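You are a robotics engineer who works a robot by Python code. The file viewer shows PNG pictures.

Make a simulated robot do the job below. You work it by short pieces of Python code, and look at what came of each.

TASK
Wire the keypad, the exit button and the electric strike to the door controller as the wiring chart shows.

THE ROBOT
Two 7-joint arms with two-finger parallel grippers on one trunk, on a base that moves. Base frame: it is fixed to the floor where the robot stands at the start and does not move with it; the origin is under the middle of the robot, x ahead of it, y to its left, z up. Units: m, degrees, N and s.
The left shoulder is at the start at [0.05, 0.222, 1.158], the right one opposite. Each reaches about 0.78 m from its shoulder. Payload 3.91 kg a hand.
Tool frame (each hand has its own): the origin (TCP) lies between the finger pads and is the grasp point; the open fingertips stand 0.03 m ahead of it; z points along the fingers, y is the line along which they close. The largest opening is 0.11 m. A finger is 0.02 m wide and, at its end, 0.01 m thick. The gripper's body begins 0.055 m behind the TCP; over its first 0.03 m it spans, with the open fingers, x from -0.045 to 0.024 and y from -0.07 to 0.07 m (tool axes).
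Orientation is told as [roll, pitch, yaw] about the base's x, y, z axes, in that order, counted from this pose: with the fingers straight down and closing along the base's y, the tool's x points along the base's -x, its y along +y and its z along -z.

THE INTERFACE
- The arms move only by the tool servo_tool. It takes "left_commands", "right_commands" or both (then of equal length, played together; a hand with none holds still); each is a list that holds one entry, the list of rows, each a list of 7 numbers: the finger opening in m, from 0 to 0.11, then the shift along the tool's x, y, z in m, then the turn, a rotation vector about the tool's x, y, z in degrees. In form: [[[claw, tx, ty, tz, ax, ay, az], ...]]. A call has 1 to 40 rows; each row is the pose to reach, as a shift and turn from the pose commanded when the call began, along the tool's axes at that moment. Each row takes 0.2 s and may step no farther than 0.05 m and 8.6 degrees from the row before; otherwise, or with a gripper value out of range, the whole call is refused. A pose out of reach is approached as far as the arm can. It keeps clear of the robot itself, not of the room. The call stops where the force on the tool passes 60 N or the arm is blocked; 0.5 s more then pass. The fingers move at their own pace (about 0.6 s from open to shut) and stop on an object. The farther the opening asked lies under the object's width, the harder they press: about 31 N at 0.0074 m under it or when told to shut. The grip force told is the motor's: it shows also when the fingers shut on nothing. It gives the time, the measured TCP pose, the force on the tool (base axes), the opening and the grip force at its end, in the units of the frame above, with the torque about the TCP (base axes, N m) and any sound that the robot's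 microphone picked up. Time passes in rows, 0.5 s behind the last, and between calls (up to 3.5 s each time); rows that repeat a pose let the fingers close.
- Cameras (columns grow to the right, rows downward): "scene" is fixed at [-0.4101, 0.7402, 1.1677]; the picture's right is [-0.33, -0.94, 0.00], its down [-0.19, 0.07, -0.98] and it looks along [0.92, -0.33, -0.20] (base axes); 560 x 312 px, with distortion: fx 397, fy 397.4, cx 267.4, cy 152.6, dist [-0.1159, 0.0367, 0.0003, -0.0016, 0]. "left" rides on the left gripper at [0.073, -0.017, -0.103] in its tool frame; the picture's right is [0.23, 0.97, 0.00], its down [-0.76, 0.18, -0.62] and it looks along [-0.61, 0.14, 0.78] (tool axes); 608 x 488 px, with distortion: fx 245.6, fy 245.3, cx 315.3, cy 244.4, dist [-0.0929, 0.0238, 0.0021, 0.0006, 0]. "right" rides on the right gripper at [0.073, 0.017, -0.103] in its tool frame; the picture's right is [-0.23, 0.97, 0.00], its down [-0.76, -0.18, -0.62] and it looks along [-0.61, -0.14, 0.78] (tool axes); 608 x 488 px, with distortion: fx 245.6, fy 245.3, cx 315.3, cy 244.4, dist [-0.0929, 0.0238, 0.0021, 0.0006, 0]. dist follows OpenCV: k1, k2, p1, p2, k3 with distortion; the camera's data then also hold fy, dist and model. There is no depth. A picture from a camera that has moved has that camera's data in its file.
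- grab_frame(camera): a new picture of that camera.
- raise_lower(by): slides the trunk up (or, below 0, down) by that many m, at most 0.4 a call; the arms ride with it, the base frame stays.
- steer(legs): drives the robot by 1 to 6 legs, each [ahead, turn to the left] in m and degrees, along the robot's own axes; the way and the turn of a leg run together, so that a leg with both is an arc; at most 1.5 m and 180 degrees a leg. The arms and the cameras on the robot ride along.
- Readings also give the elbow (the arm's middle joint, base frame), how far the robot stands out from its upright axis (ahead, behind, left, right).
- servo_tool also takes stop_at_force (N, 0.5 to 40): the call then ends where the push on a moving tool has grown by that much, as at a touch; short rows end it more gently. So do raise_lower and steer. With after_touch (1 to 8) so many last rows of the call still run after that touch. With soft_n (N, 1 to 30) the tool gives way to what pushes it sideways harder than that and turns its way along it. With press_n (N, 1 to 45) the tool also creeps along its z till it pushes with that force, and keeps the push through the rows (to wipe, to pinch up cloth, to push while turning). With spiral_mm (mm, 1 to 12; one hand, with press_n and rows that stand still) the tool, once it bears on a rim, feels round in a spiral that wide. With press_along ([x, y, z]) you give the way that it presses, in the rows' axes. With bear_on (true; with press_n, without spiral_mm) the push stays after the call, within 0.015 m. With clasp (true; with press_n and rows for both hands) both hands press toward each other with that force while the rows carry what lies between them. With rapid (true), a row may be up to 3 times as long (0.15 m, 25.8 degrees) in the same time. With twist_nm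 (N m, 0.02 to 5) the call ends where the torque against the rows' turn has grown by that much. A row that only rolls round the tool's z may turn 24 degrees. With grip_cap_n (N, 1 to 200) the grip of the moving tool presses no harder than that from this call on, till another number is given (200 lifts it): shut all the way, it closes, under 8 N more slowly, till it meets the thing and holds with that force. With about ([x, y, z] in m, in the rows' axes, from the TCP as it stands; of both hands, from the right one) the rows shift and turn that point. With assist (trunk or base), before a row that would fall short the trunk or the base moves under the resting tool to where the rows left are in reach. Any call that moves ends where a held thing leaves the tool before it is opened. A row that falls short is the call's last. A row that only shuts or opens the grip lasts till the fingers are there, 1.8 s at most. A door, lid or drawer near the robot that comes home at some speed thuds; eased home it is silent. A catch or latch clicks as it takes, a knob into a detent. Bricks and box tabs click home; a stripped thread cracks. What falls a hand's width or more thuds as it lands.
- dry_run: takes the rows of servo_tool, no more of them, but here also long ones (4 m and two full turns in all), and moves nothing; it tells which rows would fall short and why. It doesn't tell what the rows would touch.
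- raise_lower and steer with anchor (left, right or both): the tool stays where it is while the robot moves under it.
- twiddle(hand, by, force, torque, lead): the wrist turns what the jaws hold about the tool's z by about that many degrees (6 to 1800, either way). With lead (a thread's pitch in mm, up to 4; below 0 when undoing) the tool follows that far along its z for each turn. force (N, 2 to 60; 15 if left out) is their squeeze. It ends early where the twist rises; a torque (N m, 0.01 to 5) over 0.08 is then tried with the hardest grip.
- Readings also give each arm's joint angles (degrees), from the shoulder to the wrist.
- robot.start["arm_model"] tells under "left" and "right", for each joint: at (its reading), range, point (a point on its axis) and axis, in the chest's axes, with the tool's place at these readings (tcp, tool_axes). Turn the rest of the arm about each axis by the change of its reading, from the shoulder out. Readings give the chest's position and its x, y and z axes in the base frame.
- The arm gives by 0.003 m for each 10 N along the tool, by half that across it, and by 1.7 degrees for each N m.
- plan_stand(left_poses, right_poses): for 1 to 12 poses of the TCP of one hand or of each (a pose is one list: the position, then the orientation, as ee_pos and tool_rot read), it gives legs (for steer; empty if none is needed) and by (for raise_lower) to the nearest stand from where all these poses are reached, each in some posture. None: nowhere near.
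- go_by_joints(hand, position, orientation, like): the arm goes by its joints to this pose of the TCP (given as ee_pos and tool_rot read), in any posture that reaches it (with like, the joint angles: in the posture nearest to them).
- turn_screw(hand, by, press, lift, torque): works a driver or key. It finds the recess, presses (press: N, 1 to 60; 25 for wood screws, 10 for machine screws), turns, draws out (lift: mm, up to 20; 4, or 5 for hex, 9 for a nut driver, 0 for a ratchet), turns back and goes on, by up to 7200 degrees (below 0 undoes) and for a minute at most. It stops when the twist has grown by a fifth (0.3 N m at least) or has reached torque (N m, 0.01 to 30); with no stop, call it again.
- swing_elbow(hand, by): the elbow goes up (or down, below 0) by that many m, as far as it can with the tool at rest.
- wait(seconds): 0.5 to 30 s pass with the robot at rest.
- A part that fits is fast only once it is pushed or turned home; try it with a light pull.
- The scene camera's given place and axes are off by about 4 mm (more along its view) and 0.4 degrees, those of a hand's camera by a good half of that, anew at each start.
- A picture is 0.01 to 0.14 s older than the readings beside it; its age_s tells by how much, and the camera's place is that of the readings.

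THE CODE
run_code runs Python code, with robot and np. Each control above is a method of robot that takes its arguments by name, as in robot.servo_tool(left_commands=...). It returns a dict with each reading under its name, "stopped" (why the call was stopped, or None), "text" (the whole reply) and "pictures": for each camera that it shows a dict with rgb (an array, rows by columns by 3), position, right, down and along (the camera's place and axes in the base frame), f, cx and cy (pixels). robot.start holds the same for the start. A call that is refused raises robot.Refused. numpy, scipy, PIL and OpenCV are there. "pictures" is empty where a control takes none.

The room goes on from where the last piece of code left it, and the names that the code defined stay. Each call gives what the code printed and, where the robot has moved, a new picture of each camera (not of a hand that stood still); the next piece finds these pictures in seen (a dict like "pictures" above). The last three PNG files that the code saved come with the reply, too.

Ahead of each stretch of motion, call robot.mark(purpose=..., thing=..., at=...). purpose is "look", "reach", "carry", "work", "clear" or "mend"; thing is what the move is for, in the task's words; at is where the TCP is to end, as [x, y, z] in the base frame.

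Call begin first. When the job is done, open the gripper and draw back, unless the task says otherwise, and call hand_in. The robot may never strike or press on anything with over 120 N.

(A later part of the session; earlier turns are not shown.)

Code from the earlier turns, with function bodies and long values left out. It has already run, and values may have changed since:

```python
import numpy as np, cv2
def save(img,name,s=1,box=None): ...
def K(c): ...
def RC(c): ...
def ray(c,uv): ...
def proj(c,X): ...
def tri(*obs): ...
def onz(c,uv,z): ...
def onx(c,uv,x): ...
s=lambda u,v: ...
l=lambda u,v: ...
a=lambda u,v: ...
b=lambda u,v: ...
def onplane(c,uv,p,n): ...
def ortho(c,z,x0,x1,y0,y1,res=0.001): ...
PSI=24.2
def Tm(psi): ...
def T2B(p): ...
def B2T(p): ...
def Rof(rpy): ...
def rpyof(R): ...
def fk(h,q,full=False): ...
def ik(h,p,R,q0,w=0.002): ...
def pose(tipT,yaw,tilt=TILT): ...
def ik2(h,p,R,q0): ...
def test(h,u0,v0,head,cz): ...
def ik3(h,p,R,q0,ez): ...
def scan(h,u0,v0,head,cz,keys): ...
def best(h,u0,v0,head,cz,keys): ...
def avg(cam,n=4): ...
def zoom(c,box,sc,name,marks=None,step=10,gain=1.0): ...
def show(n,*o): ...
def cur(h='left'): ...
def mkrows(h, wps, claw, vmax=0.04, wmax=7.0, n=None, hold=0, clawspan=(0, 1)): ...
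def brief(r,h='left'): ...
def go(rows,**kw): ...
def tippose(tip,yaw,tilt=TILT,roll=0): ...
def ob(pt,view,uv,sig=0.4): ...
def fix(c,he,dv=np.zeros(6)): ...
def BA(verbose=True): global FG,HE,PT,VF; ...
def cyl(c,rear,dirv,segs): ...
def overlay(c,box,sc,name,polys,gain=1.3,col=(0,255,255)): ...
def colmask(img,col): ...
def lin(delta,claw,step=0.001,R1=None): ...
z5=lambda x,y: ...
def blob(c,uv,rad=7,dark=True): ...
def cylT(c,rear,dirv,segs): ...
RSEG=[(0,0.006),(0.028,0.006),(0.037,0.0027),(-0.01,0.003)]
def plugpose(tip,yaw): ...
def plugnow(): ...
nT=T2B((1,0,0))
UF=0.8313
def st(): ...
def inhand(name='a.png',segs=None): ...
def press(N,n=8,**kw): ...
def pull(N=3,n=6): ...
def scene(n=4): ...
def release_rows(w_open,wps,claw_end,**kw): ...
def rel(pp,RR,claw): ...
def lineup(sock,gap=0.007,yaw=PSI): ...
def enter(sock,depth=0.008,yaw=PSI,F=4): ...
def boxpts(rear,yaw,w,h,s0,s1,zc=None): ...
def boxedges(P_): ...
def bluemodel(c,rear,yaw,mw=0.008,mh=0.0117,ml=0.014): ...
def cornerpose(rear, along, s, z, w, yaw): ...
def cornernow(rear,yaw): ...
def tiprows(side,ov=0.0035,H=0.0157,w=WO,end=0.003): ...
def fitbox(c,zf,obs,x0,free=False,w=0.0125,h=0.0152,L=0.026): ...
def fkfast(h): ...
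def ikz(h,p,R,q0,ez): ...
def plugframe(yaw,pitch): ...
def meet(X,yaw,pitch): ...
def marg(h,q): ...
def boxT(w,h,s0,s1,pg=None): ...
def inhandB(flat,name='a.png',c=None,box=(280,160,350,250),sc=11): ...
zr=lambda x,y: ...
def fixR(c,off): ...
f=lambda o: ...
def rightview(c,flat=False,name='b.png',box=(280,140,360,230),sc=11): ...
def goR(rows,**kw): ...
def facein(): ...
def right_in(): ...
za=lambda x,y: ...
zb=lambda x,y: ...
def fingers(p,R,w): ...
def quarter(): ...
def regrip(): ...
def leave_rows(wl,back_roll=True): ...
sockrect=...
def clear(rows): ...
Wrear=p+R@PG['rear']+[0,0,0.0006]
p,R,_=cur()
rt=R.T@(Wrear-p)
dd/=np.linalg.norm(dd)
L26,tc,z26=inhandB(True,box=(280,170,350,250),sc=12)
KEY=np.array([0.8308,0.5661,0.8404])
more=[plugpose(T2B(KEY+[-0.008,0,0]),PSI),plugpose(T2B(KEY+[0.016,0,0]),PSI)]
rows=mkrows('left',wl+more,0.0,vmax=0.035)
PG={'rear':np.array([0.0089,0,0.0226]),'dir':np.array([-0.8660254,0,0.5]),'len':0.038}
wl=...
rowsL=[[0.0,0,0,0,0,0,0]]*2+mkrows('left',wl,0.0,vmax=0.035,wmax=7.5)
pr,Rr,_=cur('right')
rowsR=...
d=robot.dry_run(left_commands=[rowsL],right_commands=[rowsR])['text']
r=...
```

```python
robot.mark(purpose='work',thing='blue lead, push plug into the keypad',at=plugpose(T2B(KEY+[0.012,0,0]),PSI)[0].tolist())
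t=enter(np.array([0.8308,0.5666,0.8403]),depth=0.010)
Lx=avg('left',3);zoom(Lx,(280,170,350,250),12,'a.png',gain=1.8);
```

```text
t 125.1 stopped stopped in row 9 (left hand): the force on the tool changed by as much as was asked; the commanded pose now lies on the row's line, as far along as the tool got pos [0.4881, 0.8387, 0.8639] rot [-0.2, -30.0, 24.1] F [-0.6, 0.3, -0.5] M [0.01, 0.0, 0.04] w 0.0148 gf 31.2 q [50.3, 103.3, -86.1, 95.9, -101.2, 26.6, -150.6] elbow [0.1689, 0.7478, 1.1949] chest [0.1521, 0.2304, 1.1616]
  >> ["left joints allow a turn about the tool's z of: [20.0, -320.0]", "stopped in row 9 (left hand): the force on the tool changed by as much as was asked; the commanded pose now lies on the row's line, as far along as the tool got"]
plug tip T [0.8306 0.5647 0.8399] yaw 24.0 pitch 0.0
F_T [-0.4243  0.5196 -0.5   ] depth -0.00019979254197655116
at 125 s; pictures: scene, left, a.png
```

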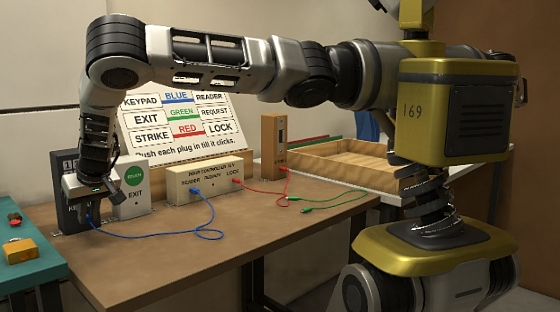

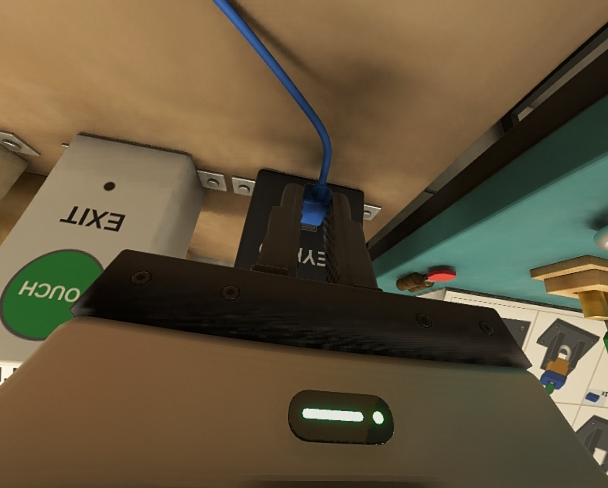

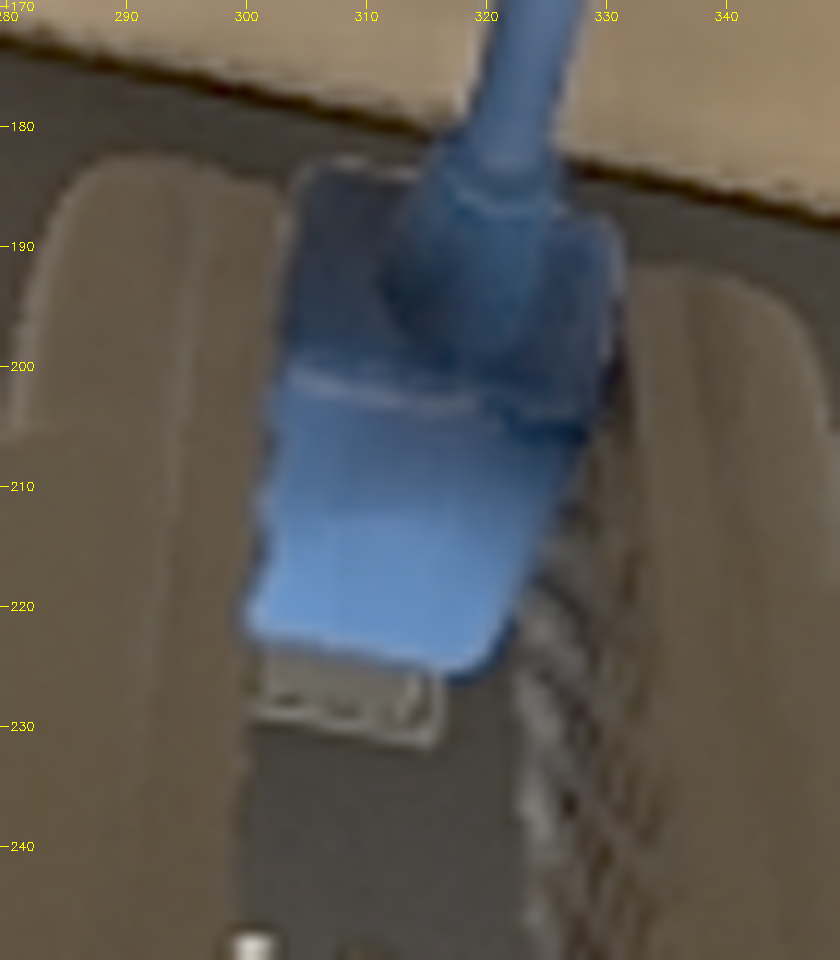

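```python
p,R,_=cur()
rows=[rel(p+T2B(d),R,0.0) for d in [(0,0.0008,0.0002),(0.0002,0.0014,0.0003)]+[(0.0002+0.0012*i,0.0015,0.0003) for i in range(1,8)]]
r=go(rows,stop_at_force=5);t=st();print('F_T',B2T(r['left_contact_force']),'depth',t[0]-0.8308)
Lx=avg('left',3);zoom(Lx,(280,170,350,250),12,'a.png',gain=1.8);
```

```text
t 127.2 stopped stopped in row 8 (left hand): the force on the tool changed by as much as was asked; the commanded pose now lies on the row's line, as far along as the tool got pos [0.4917, 0.8429, 0.8644] rot [0.1, -29.6, 24.0] F [2.5, 1.7, -0.4] M [0.05, -0.01, 0.02] w 0.0148 gf 31.2 q [50.3, 102.6, -85.2, 94.9, -100.2, 27.9, -151.9] elbow [0.1761, 0.7468, 1.192] chest [0.1523, 0.2306, 1.1615]
  >> ["left joints allow a turn about the tool's z of: [20.0, -320.0]", "stopped in row 8 (left hand): the force on the tool changed by as much as was asked; the commanded pose now lies on the row's line, as far along as the tool got"]
plug tip T [0.8354 0.5672 0.8401] yaw 24.1 pitch -0.4
F_T [ 2.9772  0.5258 -0.4   ] depth 0.004637211278739728
at 127 s; pictures: scene, left, a.png
```

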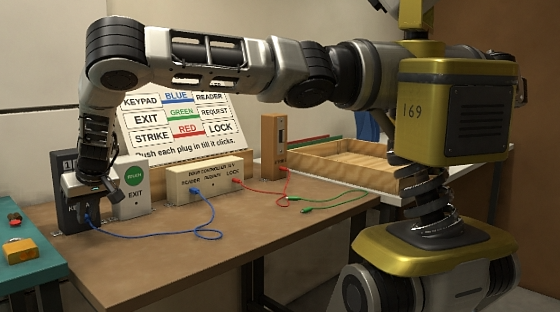

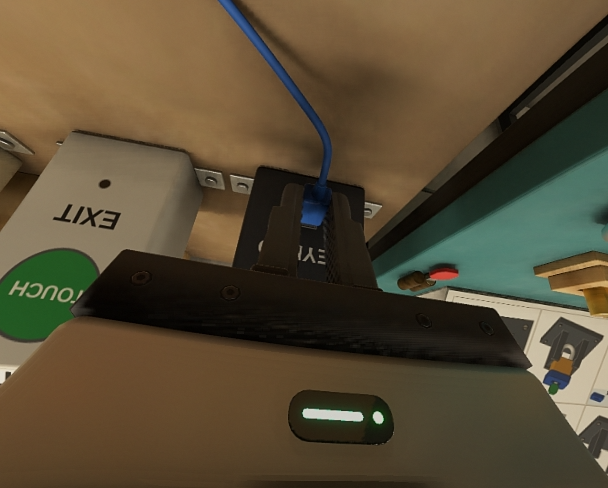

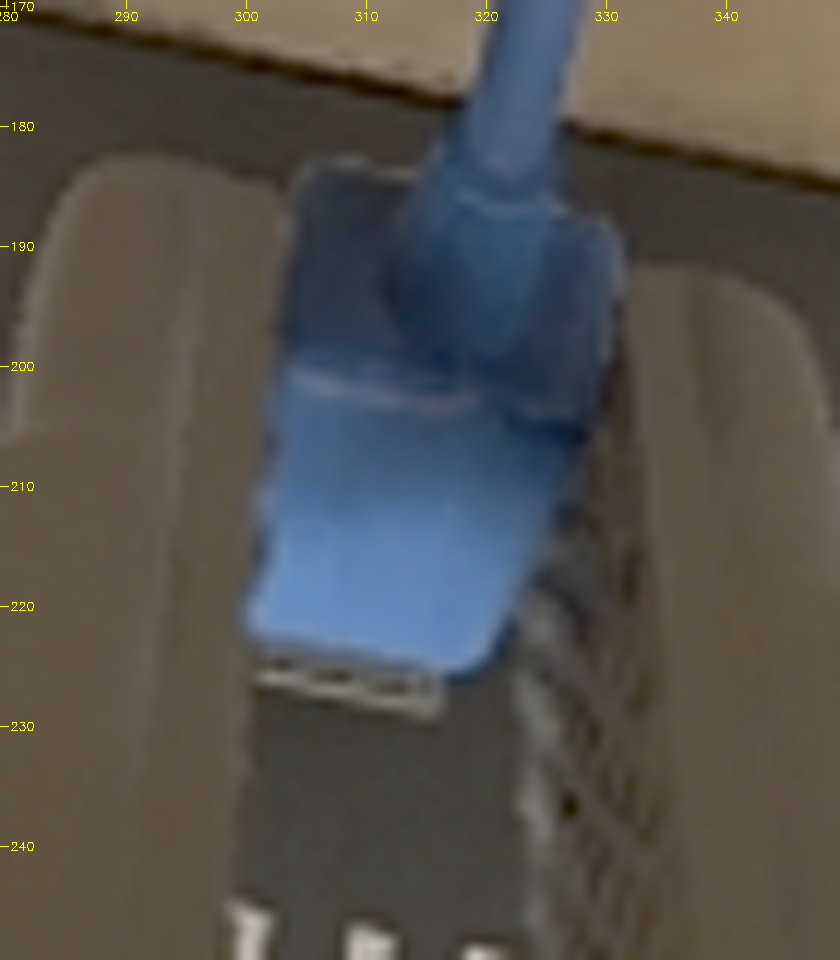

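```python
r=press(15)
if 'snap' in r['text'] or 'click' in r['text']:
    robot.mark(purpose='work',thing='blue lead, light pull on the plug in the keypad',at=cur()[0].tolist())
    r=pull()
c26=fix(L26,HE);zg=zoom(c26,(240,0,400,140),8,'a.png',gain=1.2)
S8=scene(6);zoom(S8,(170,160,380,250),6,'b.png');save(ortho(c26,0.805,0.40,0.80,0.02,0.45,0.0005),'o1.png')
```

```text
t 129.0 stopped None pos [0.499, 0.8446, 0.8644] rot [0.3, -29.2, 24.0] F [-11.9, -7.1, 2.7] M [-0.13, 0.12, -0.07] w 0.0148 gf 31.1 q [50.4, 100.9, -84.4, 92.6, -98.4, 29.1, -154.1] elbow [0.1782, 0.7461, 1.1881] chest [0.1509, 0.2287, 1.1614]
  >> ["left joints allow a turn about the tool's z of: [20.0, -320.0]", 'heard: snap']
plug tip T [0.8426 0.5659 0.8398] yaw 24.2 pitch -0.8
F_T [-13.7647  -1.598    2.7   ]
t 130.4 stopped None pos [0.4972, 0.8436, 0.8642] rot [0.2, -30.2, 23.9] F [3.4, 1.4, 0.1] M [0.02, -0.1, 0.01] w 0.0148 gf 31.0 q [49.9, 101.8, -84.8, 93.8, -100.5, 27.0, -151.9] elbow [0.178, 0.7494, 1.1891] chest [0.1521, 0.2304, 1.1612]
  >> ["left joints allow a turn about the tool's z of: [20.0, -320.0]"]
plug tip T [0.841  0.5656 0.8403] yaw 24.0 pitch 0.2
F_T [ 3.6751 -0.1168  0.1   ]
at 130 s; pictures: scene, left, a.png, b.png, o1.png
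```

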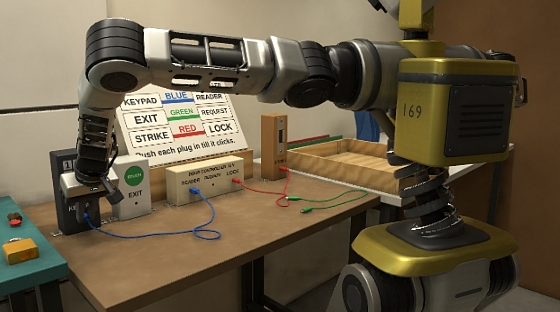

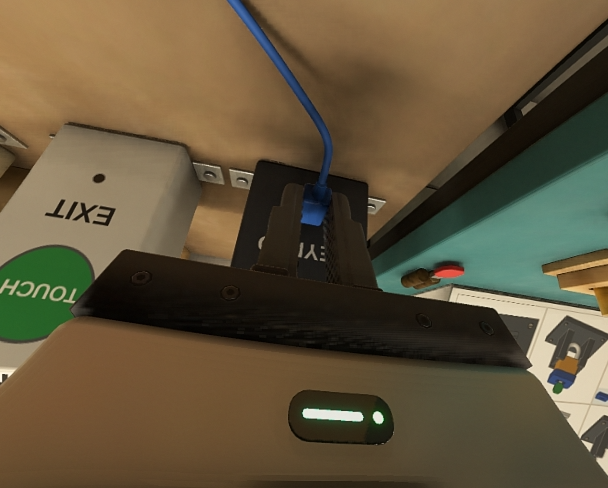

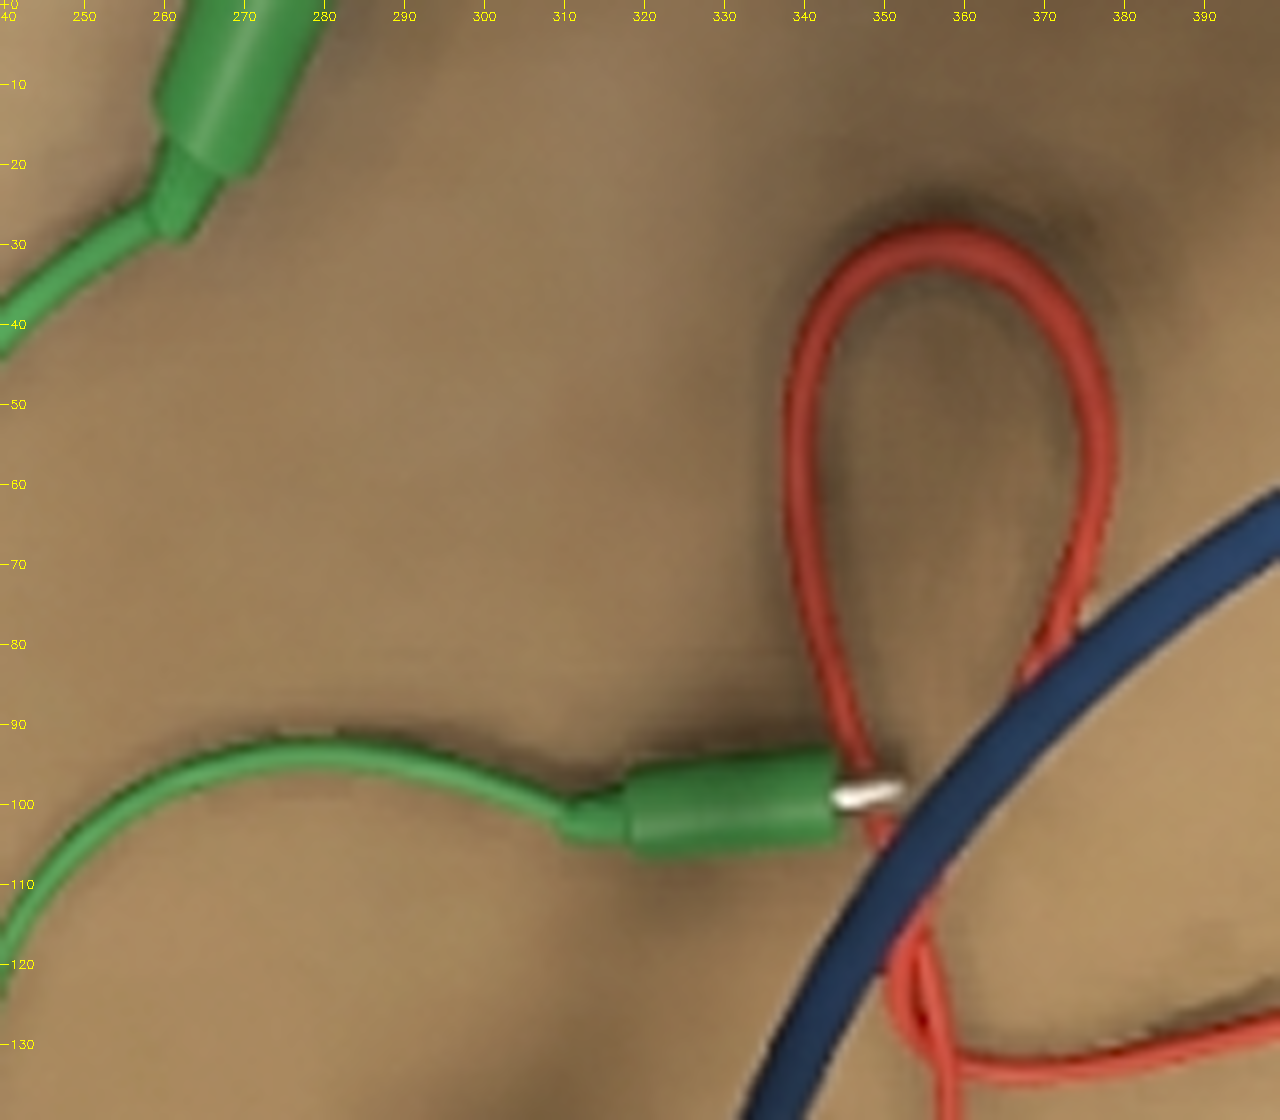

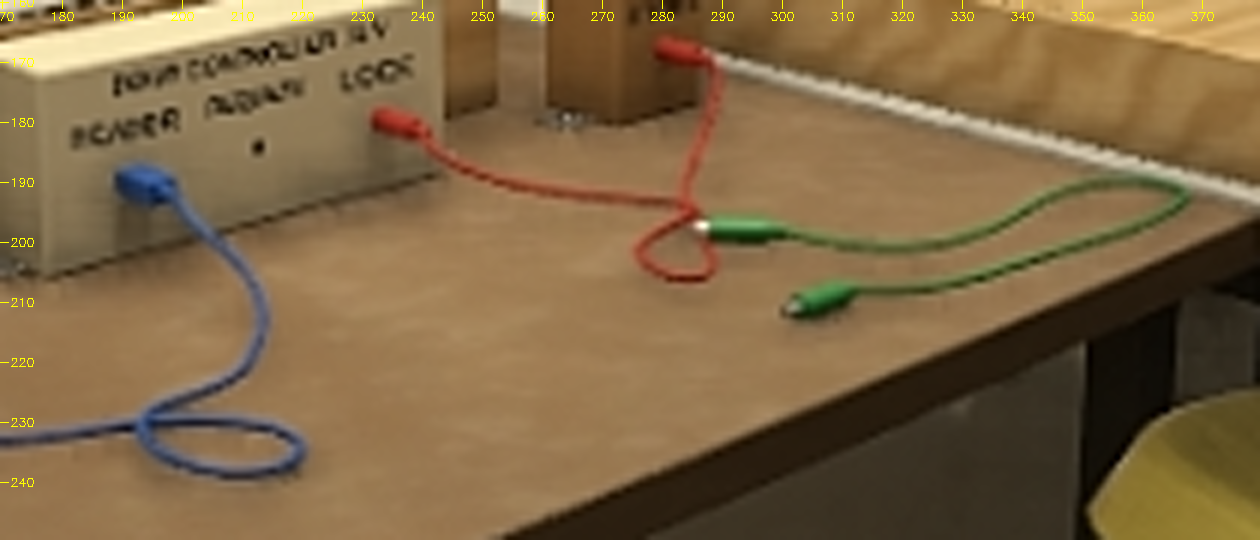

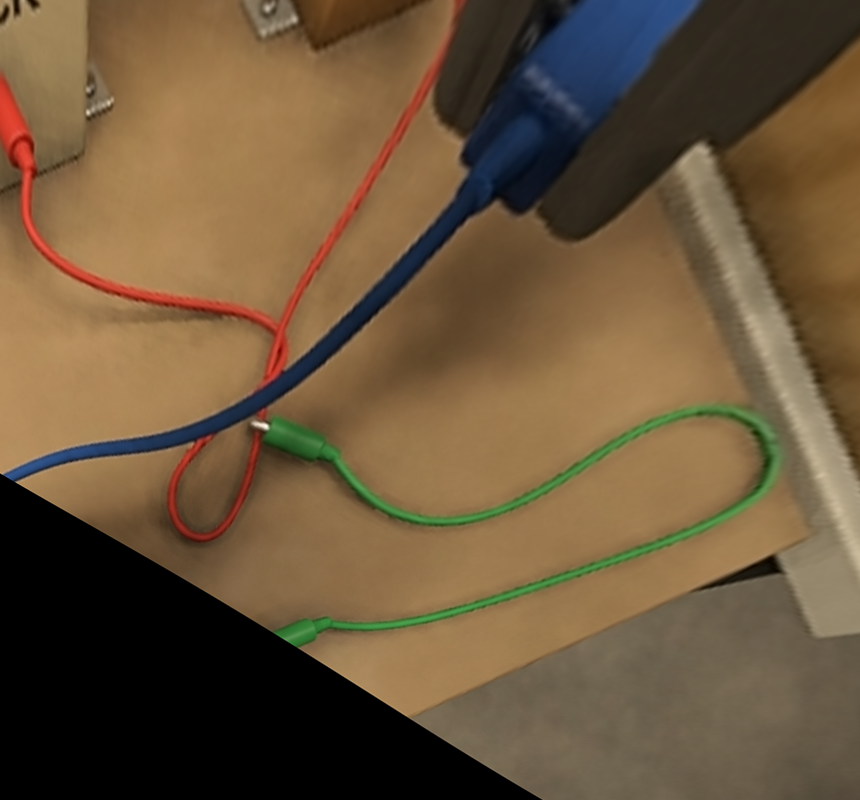

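```python
A_=onz(c26,zg(632,815),0.8062);B_=onz(c26,zg(835,793),0.8062);dv=B_-A_;yaw=np.degrees(np.arctan2(dv[1],dv[0]));print(A_,B_,np.linalg.norm(dv),yaw);dv/=np.linalg.norm(dv)
GN=onz(c26,zg(203,140),0.8062);print(GN)
p,R,_=cur()
up=(p+np.array([0,0,0.04])-nT*0.025,R)
hov=tippose(A_+dv*0.0125+[0,0,0.04],yaw)
w2=tippose(T2B((0.755,0.33,0.905)),38);w3=tippose(T2B((0.69,0.13,0.885)),58)
rows=release_rows(0.03,[up,w2,w3,hov],0.024,vmax=0.04)
d=robot.dry_run(left_commands=[rows])['text'];print(len(rows),d,min(clear(rows)))
if 'every row' in d:
    robot.mark(purpose='reach',thing='green lead, first plug (after letting go of the blue one)',at=hov[0].tolist())
    r=go(rows);L28=avg('left',3);c28=fix(L28,HE)
    z28=overlay(c28,(270,105,370,205),10,'a.png',cyl(c28,A_,dv,RSEG))
    S9=scene(6);zoom(S9,(60,170,220,250),8,'b.png',gain=1.3)
```

```text
[0.5748 0.2912 0.8062] [0.5848 0.3168 0.8062] 0.027488718610029307 68.7010408906787
[0.4857 0.2953 0.8062]
21 every row is in reach 0.033
t 135.3 stopped None pos [0.5746, 0.2903, 0.8737] rot [0.7, -29.7, 68.5] F [0.4, -0.3, -0.2] M [0.02, -0.02, -0.02] w 0.025 gf 0.0 q [82.1, 9.0, -103.7, 91.5, -111.0, 102.3, -26.0] elbow [0.4992, 0.4751, 1.1127] chest [0.1521, 0.2309, 1.1608]
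  >> ["left joints allow a turn about the tool's z of: [150.0, -200.0]"]
at 135 s; pictures: scene, left, a.png, b.png
```

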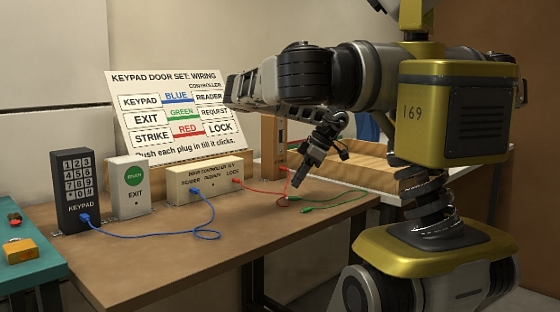

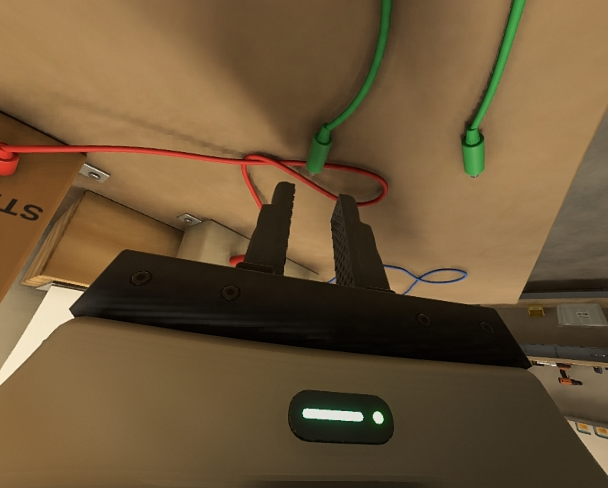

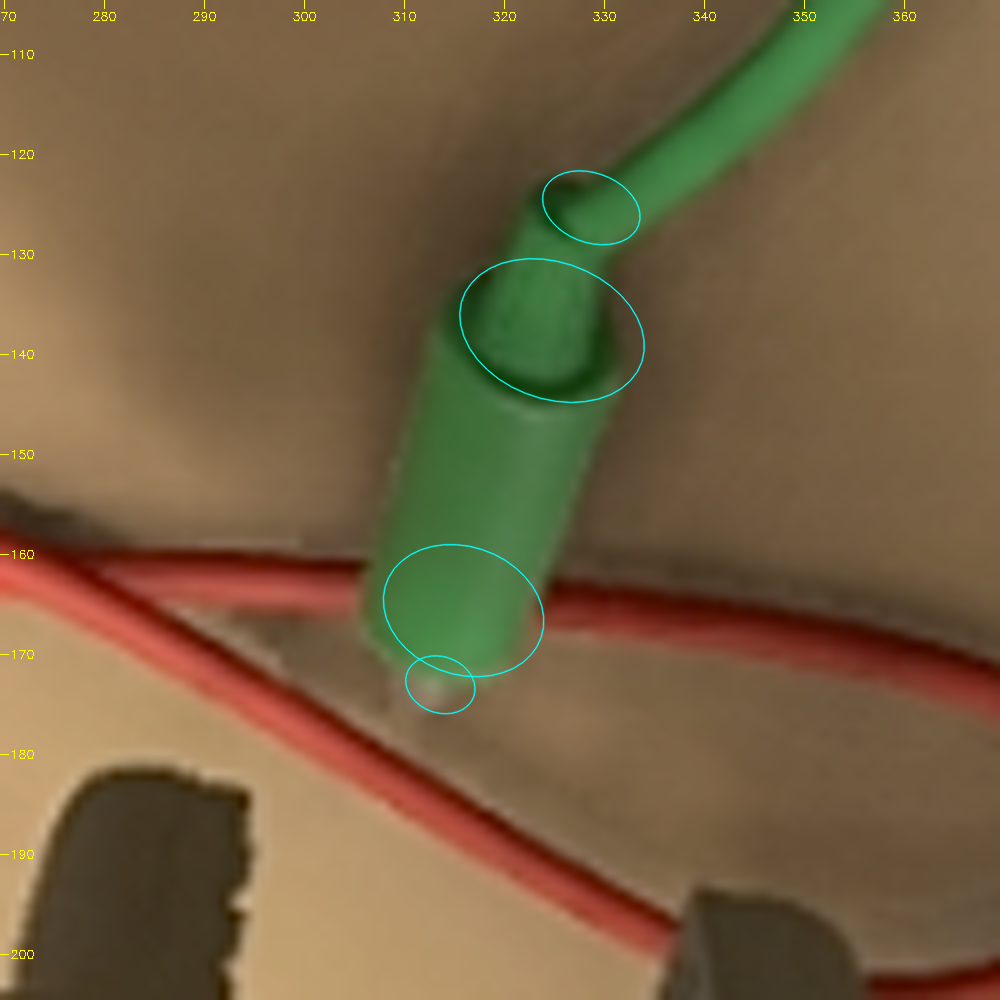

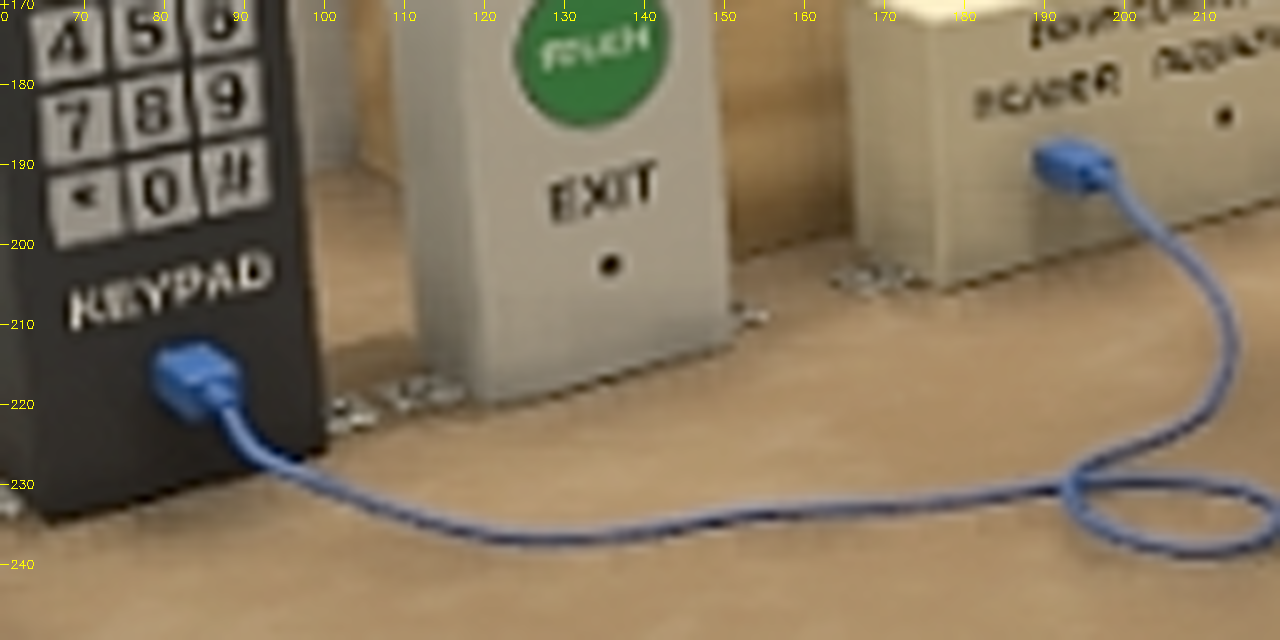

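```python
A_=onz(c28,z28(528,332),0.8062);B_=onz(c28,z28(443,610),0.8065);dv=B_-A_;yaw=np.degrees(np.arctan2(dv[1],dv[0]));print(A_,B_,np.linalg.norm(dv),yaw);dv[2]=0;dv/=np.linalg.norm(dv)
def descend(A_,dv,yaw,name,w=0.024):
    tip=A_+dv*0.013;tip[2]=0.8061;g2=tippose(tip,yaw);g1=tippose(tip+[0,0,0.005],yaw)
    robot.mark(purpose='reach',thing=name,at=g2[0].tolist())
    rows=mkrows('left',[g1],w,vmax=0.015)+[rel(g2[0]+[0,0,dz],g2[1],w) for dz in (0.002,0.0005,0)]
    r=go(rows);p,R,_=cur();print('corner z',(p+R@[0.01,0,0.03])[2],'rear in tool',R.T@(A_-p));return r
r=descend(A_,dv,yaw,'green lead, first plug')
L29=avg('left',2);c29=fix(L29,HE);z29=overlay(c29,(270,150,360,245),10,'a.png',cyl(c29,A_,dv,RSEG));
```

```text
[0.5764 0.2913 0.8062] [0.5864 0.3169 0.8065] 0.027501130046576255 68.58610281962858
t 137.0 stopped None pos [0.5754, 0.289, 0.8323] rot [-0.1, -30.1, 68.7] F [0.8, 0.9, -0.2] M [0.02, -0.02, 0.01] w 0.025 gf 0.0 q [78.1, 7.2, -107.1, 87.3, -114.9, 98.3, -25.8] elbow [0.494, 0.4664, 1.0882] chest [0.1521, 0.2309, 1.161]
  >> ["left joints allow a turn about the tool's z of: [150.0, -210.0]"]
corner z 0.8013303895423334 rear in tool [ 0.0109 -0.      0.0239]
at 137 s; pictures: scene, left, a.png
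```

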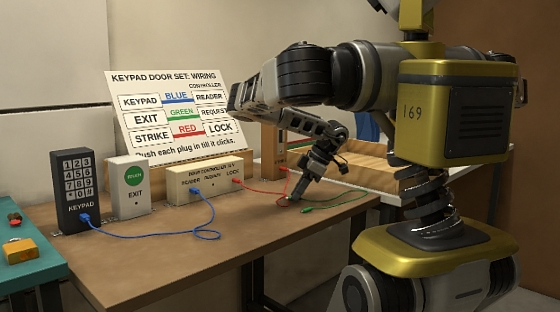

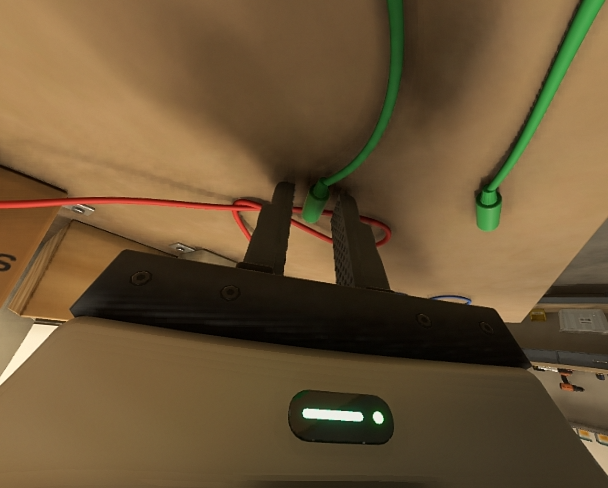

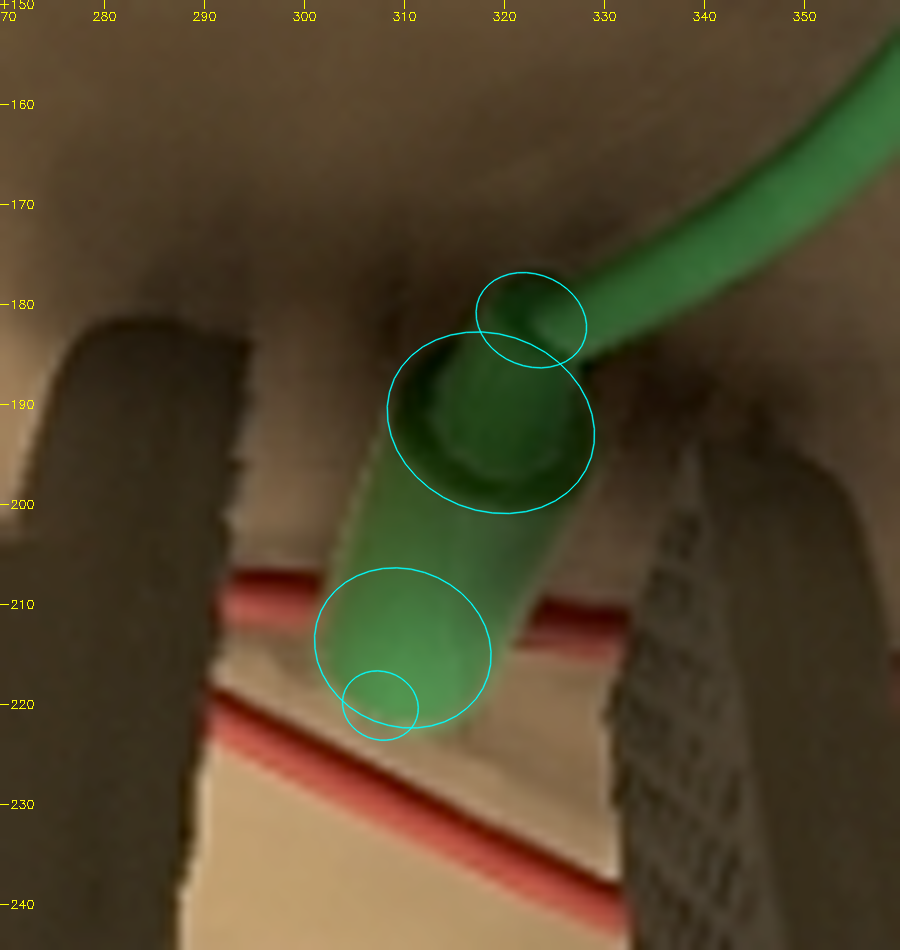

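```python
r=go([[0.0,0,0,0,0,0,0]]*2)
p,R,_=cur();rt=R.T@(A_-p);rt[1]=0;TH=np.radians(30.0)
PG={'rear':rt,'dir':np.array([-np.cos(TH),0,np.sin(TH)]),'len':0.037};print(rt)
REQ=np.array([UF,0.1906,0.8403])
if 0.0098<r['left_gripper_width']<0.0125:
    t0=B2T(p+R[:,2]*0.03)
    wl=[tippose(T2B(t0+[0.003,0.008,0.05]),yaw-3),tippose(T2B((0.725,0.135,0.885)),40),plugpose(T2B(REQ+[-0.03,-0.003,0.008]),PSI+1),plugpose(T2B(REQ+[-0.008,-0.0005,0]),PSI)]
    rows=mkrows('left',wl,0.0,vmax=0.03)
    d=robot.dry_run(left_commands=[rows])['text'];print(len(rows),d)
    if 'every row' in d:
        robot.mark(purpose='carry',thing='green lead, first plug to REQUEST',at=wl[-1][0].tolist())
        r=go(rows);st();L30=inhand();c30=fix(L30,HE)
        def sockcirc(S,rr=0.0032): return np.array([T2B(S+[0,rr*np.cos(t),rr*np.sin(t)]) for t in np.linspace(0,2*np.pi,30)])
        overlay(c30,(280,170,350,250),12,'b.png',[proj(c30,sockcirc(REQ))],gain=1.5)
```

```text
t 137.7 stopped None pos [0.5751, 0.2889, 0.8323] rot [-0.4, -30.0, 68.8] F [0.3, 0.9, 0.0] M [-0.01, 0.02, 0.01] w 0.011 gf 31.0 q [78.1, 7.3, -107.1, 87.5, -115.2, 98.3, -25.5] elbow [0.4949, 0.4689, 1.0927] chest [0.1521, 0.2309, 1.161]
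  >> ["left joints allow a turn about the tool's z of: [150.0, -210.0]"]
[0.0107 0.     0.024 ]
13 every row is in reach
t 140.7 stopped None pos [0.6367, 0.4949, 0.8661] rot [0.0, -29.8, 24.2] F [0.3, 0.2, -0.2] M [-0.01, 0.01, 0.01] w 0.011 gf 31.2 q [91.1, 51.1, -118.0, 109.1, -131.8, 65.4, -80.8] elbow [0.4086, 0.6696, 1.1588] chest [0.1525, 0.2308, 1.1646]
  >> ["left joints allow a turn about the tool's z of: [100.0, -300.0]"]
plug tip T [0.8233 0.1904 0.8399] yaw 24.2 pitch -0.2
at 141 s; pictures: scene, left, a.png, b.png
```

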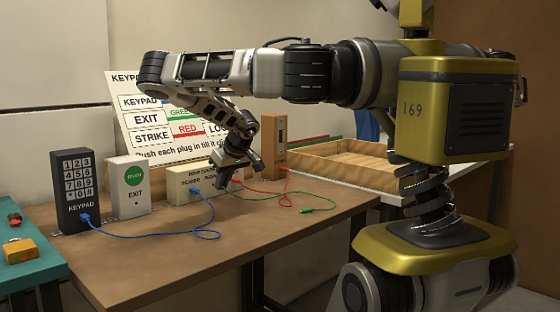

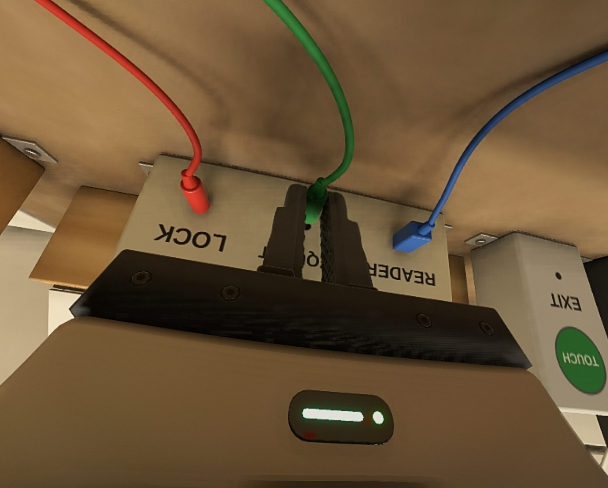

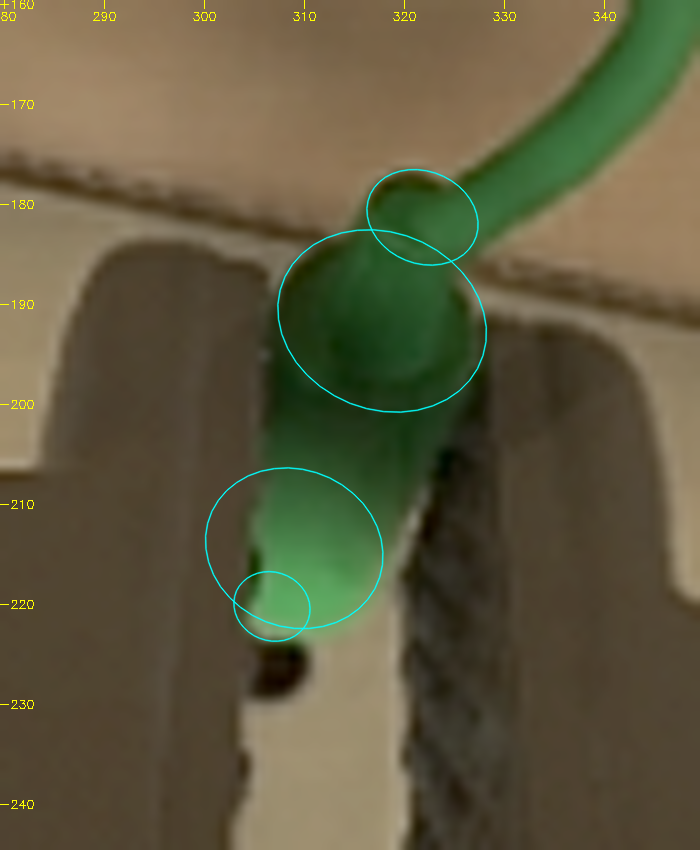

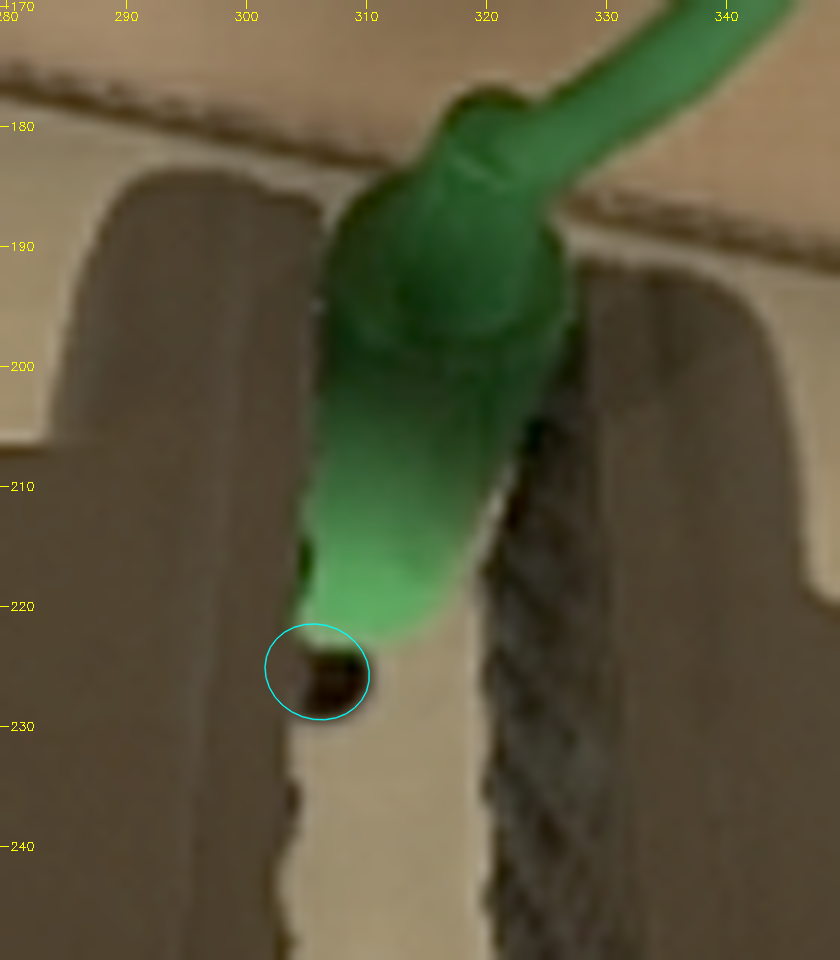

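```python
robot.mark(purpose='work',thing='green lead, push plug into REQUEST',at=plugpose(T2B(REQ+[0.009,0,0]),PSI)[0].tolist())
t=enter(np.array([UF,0.1908,0.8405]))
def home(name):
    r=press(15)
    if 'snap' in r['text'] or 'click' in r['text']:
        robot.mark(purpose='work',thing=name,at=cur()[0].tolist());pull()
if t[0]-UF>0.0022: home('green lead, light pull on the plug in REQUEST')
inhand();S10=scene(6);zoom(S10,(220,160,380,240),8,'b.png')
```

```text
t 143.3 stopped stopped in row 10 (left hand): the force on the tool changed by as much as was asked; the commanded pose now lies on the row's line, as far along as the tool got pos [0.6461, 0.498, 0.8658] rot [0.1, -29.8, 24.4] F [-0.3, 0.3, -0.6] M [0.02, 0.05, 0.06] w 0.0111 gf 30.8 q [91.1, 50.8, -117.7, 107.2, -131.0, 64.5, -82.2] elbow [0.4071, 0.6705, 1.1592] chest [0.1524, 0.2308, 1.1646]
  >> ["left joints allow a turn about the tool's z of: [100.0, -300.0]", "stopped in row 10 (left hand): the force on the tool changed by as much as was asked; the commanded pose now lies on the row's line, as far along as the tool got"]
plug tip T [0.8331 0.1896 0.8396] yaw 24.5 pitch -0.2
F_T [-0.1507  0.3966 -0.6   ] depth 0.0018083611389477783
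at 143 s; pictures: scene, left, a.png, b.png
```

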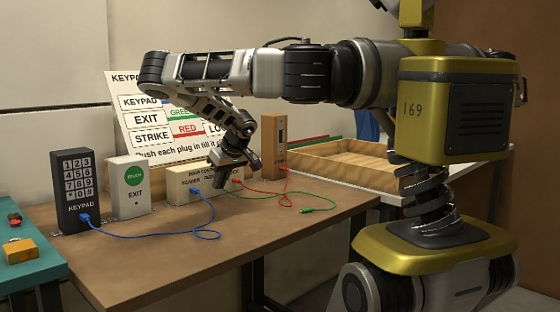

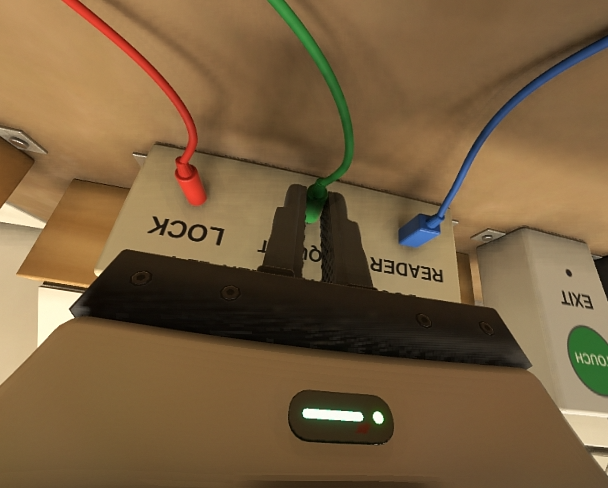

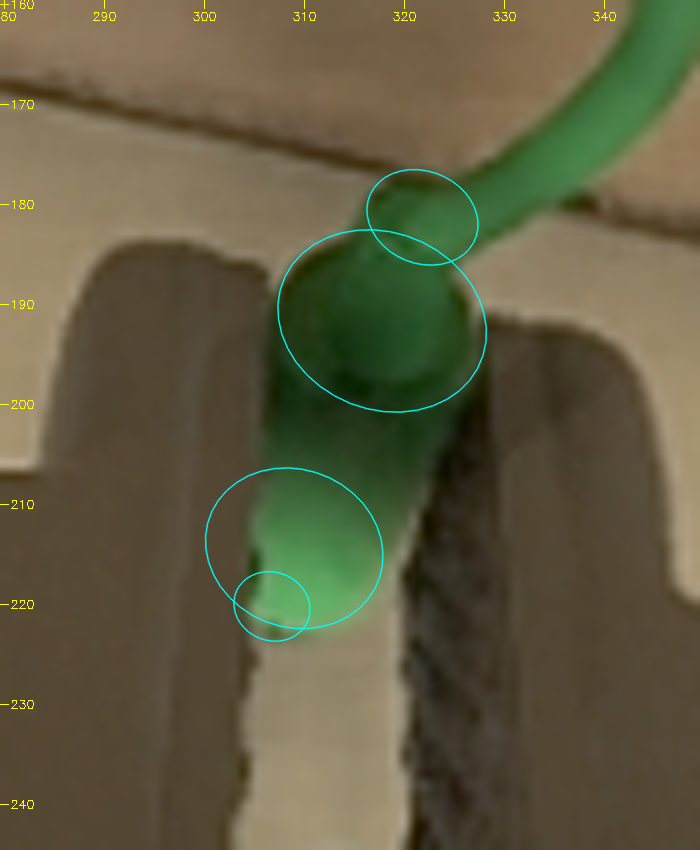

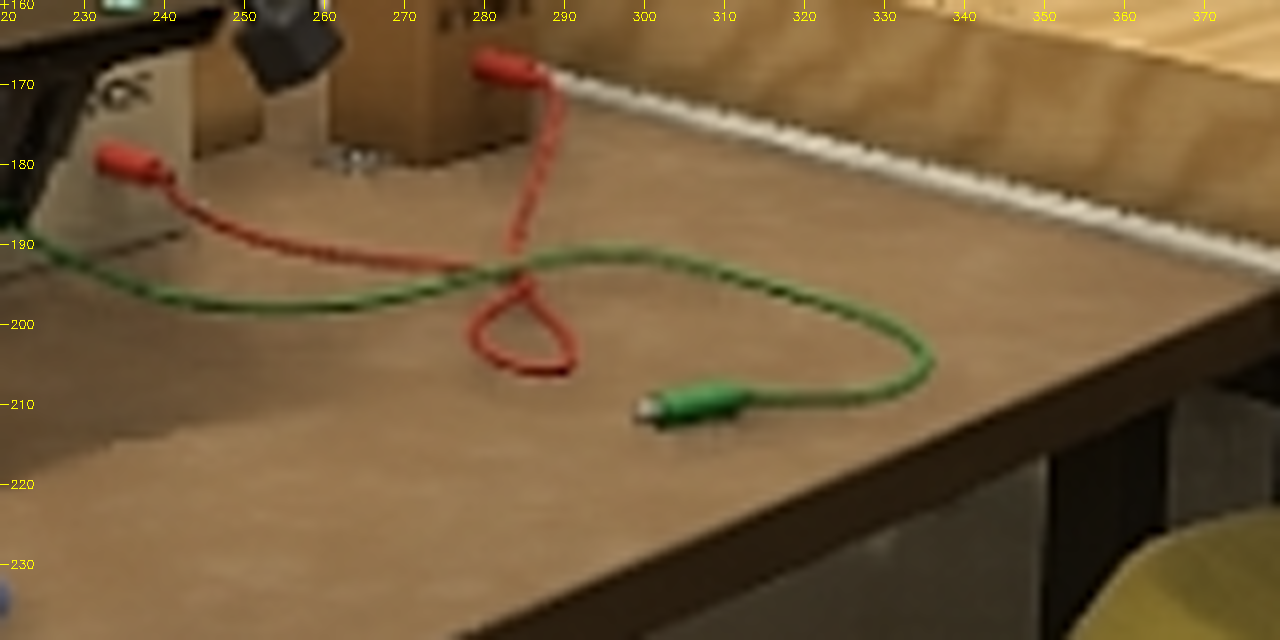

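```python
r=press(15,spiral_mm=2)
if 'snap' in r['text'] or 'click' in r['text']:
    robot.mark(purpose='work',thing='green lead, light pull on the plug in REQUEST',at=cur()[0].tolist());pull()
inhand();
zs=lambda x,y:(220+(x+.5)/8-.5,160+(y+.5)/8-.5)
for u in [(727,397),(662,407),(640,411)]: print(onz(S10,zs(*u),0.806))
```

```text
t 158.7 stopped stopped in row 8 (left hand): it sank and bears again, or is held from two sides; the commanded pose is now the measured one pos [0.6509, 0.5019, 0.8661] rot [0.6, -29.8, 23.6] F [-2.0, 0.9, 1.0] M [-0.02, -0.04, 0.03] w 0.011 gf 30.6 q [89.9, 51.1, -116.0, 105.9, -130.8, 64.5, -84.7] elbow [0.4063, 0.6669, 1.1537] chest [0.1522, 0.2308, 1.1646]
  >> ["left joints allow a turn about the tool's z of: [100.0, -300.0]", 'the left tool went since the first touch: [0.0038, 0.0026, -0.0002]', 'heard: snap', 'stopped in row 8 (left hand): it sank and bears again, or is held from two sides; the commanded pose is now the measured one']
plug tip T [0.8391 0.191  0.8399] yaw 23.9 pitch -0.2
F_T [-1.4553  1.6408  1.    ]
t 160.0 stopped None pos [0.6509, 0.5019, 0.8661] rot [0.6, -29.9, 23.6] F [3.0, 1.2, 0.7] M [0.03, -0.12, 0.01] w 0.011 gf 31.5 q [89.9, 51.1, -116.1, 106.1, -131.0, 64.6, -84.5] elbow [0.4082, 0.6661, 1.1545] chest [0.1526, 0.2309, 1.1646]
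  >> ["left joints allow a turn about the tool's z of: [100.0, -300.0]"]
plug tip T [0.8391 0.191  0.8399] yaw 23.9 pitch -0.1
F_T [ 3.2283 -0.1352  0.7   ]
[0.4801 0.2973 0.806 ]
[0.4788 0.3216 0.806 ]
[0.4778 0.3299 0.806 ]
at 160 s; pictures: scene, left, a.png
```

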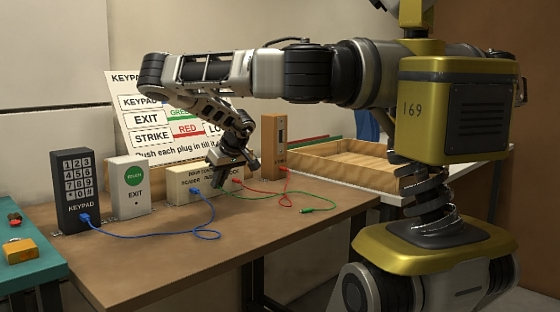

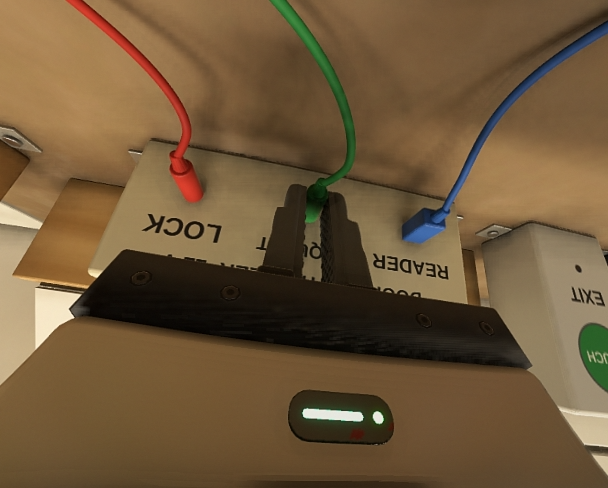

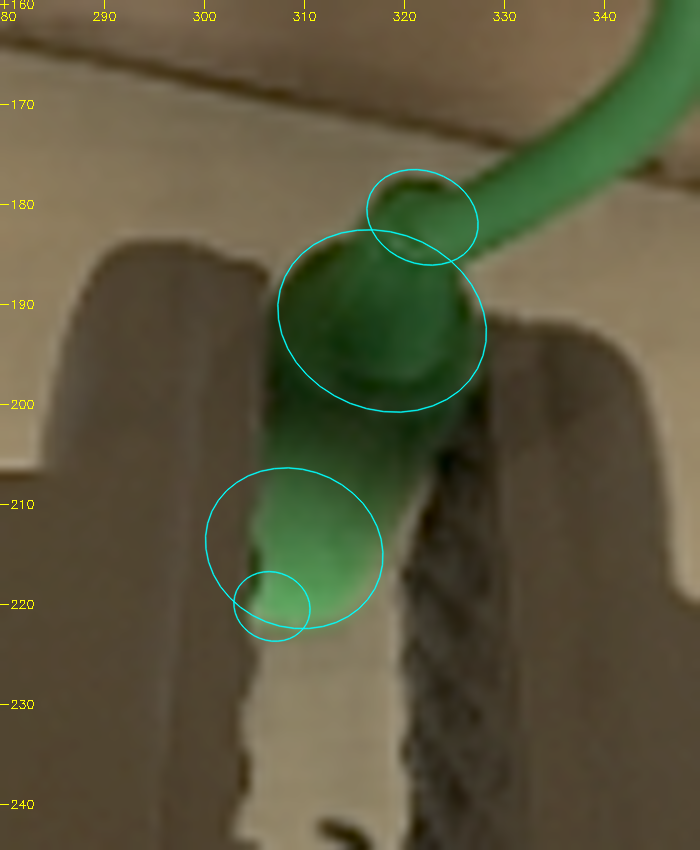

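```python
p,R,_=cur()
up=(p+np.array([0,0,0.04])-nT*0.025,R)
yaw=96;dv=Tm(yaw)[:,0];A_=np.array([0.4825,0.2945,0.8062])
hov=tippose(A_+dv*0.0125+[0,0,0.04],yaw)
w2=tippose(T2B((0.67,0.13,0.885)),62)
rows=release_rows(0.026,[up,w2,hov],0.026,vmax=0.04)
d=robot.dry_run(left_commands=[rows])['text'];print(len(rows),d)
if 'every row' in d:
    robot.mark(purpose='reach',thing='green lead, second plug (after letting go of the first)',at=hov[0].tolist())
    r=go(rows);L31=avg('left',3);c31=fix(L31,HE)
    z31=overlay(c31,(270,105,370,205),10,'a.png',cyl(c31,A_,dv,RSEG))
```

```text
16 every row is in reach
t 163.8 stopped None pos [0.4816, 0.2912, 0.8716] rot [0.1, -30.2, 95.7] F [-0.1, 0.6, 0.0] M [0.0, 0.01, 0.01] w 0.0261 gf 0.1 q [87.0, 6.5, -112.0, 100.5, -91.0, 98.2, 11.6] elbow [0.5044, 0.462, 1.1404] chest [0.1522, 0.23, 1.1676]
  >> ["left joints allow a turn about the tool's z of: [180.0, -160.0]"]
at 164 s; pictures: scene, left, a.png
```

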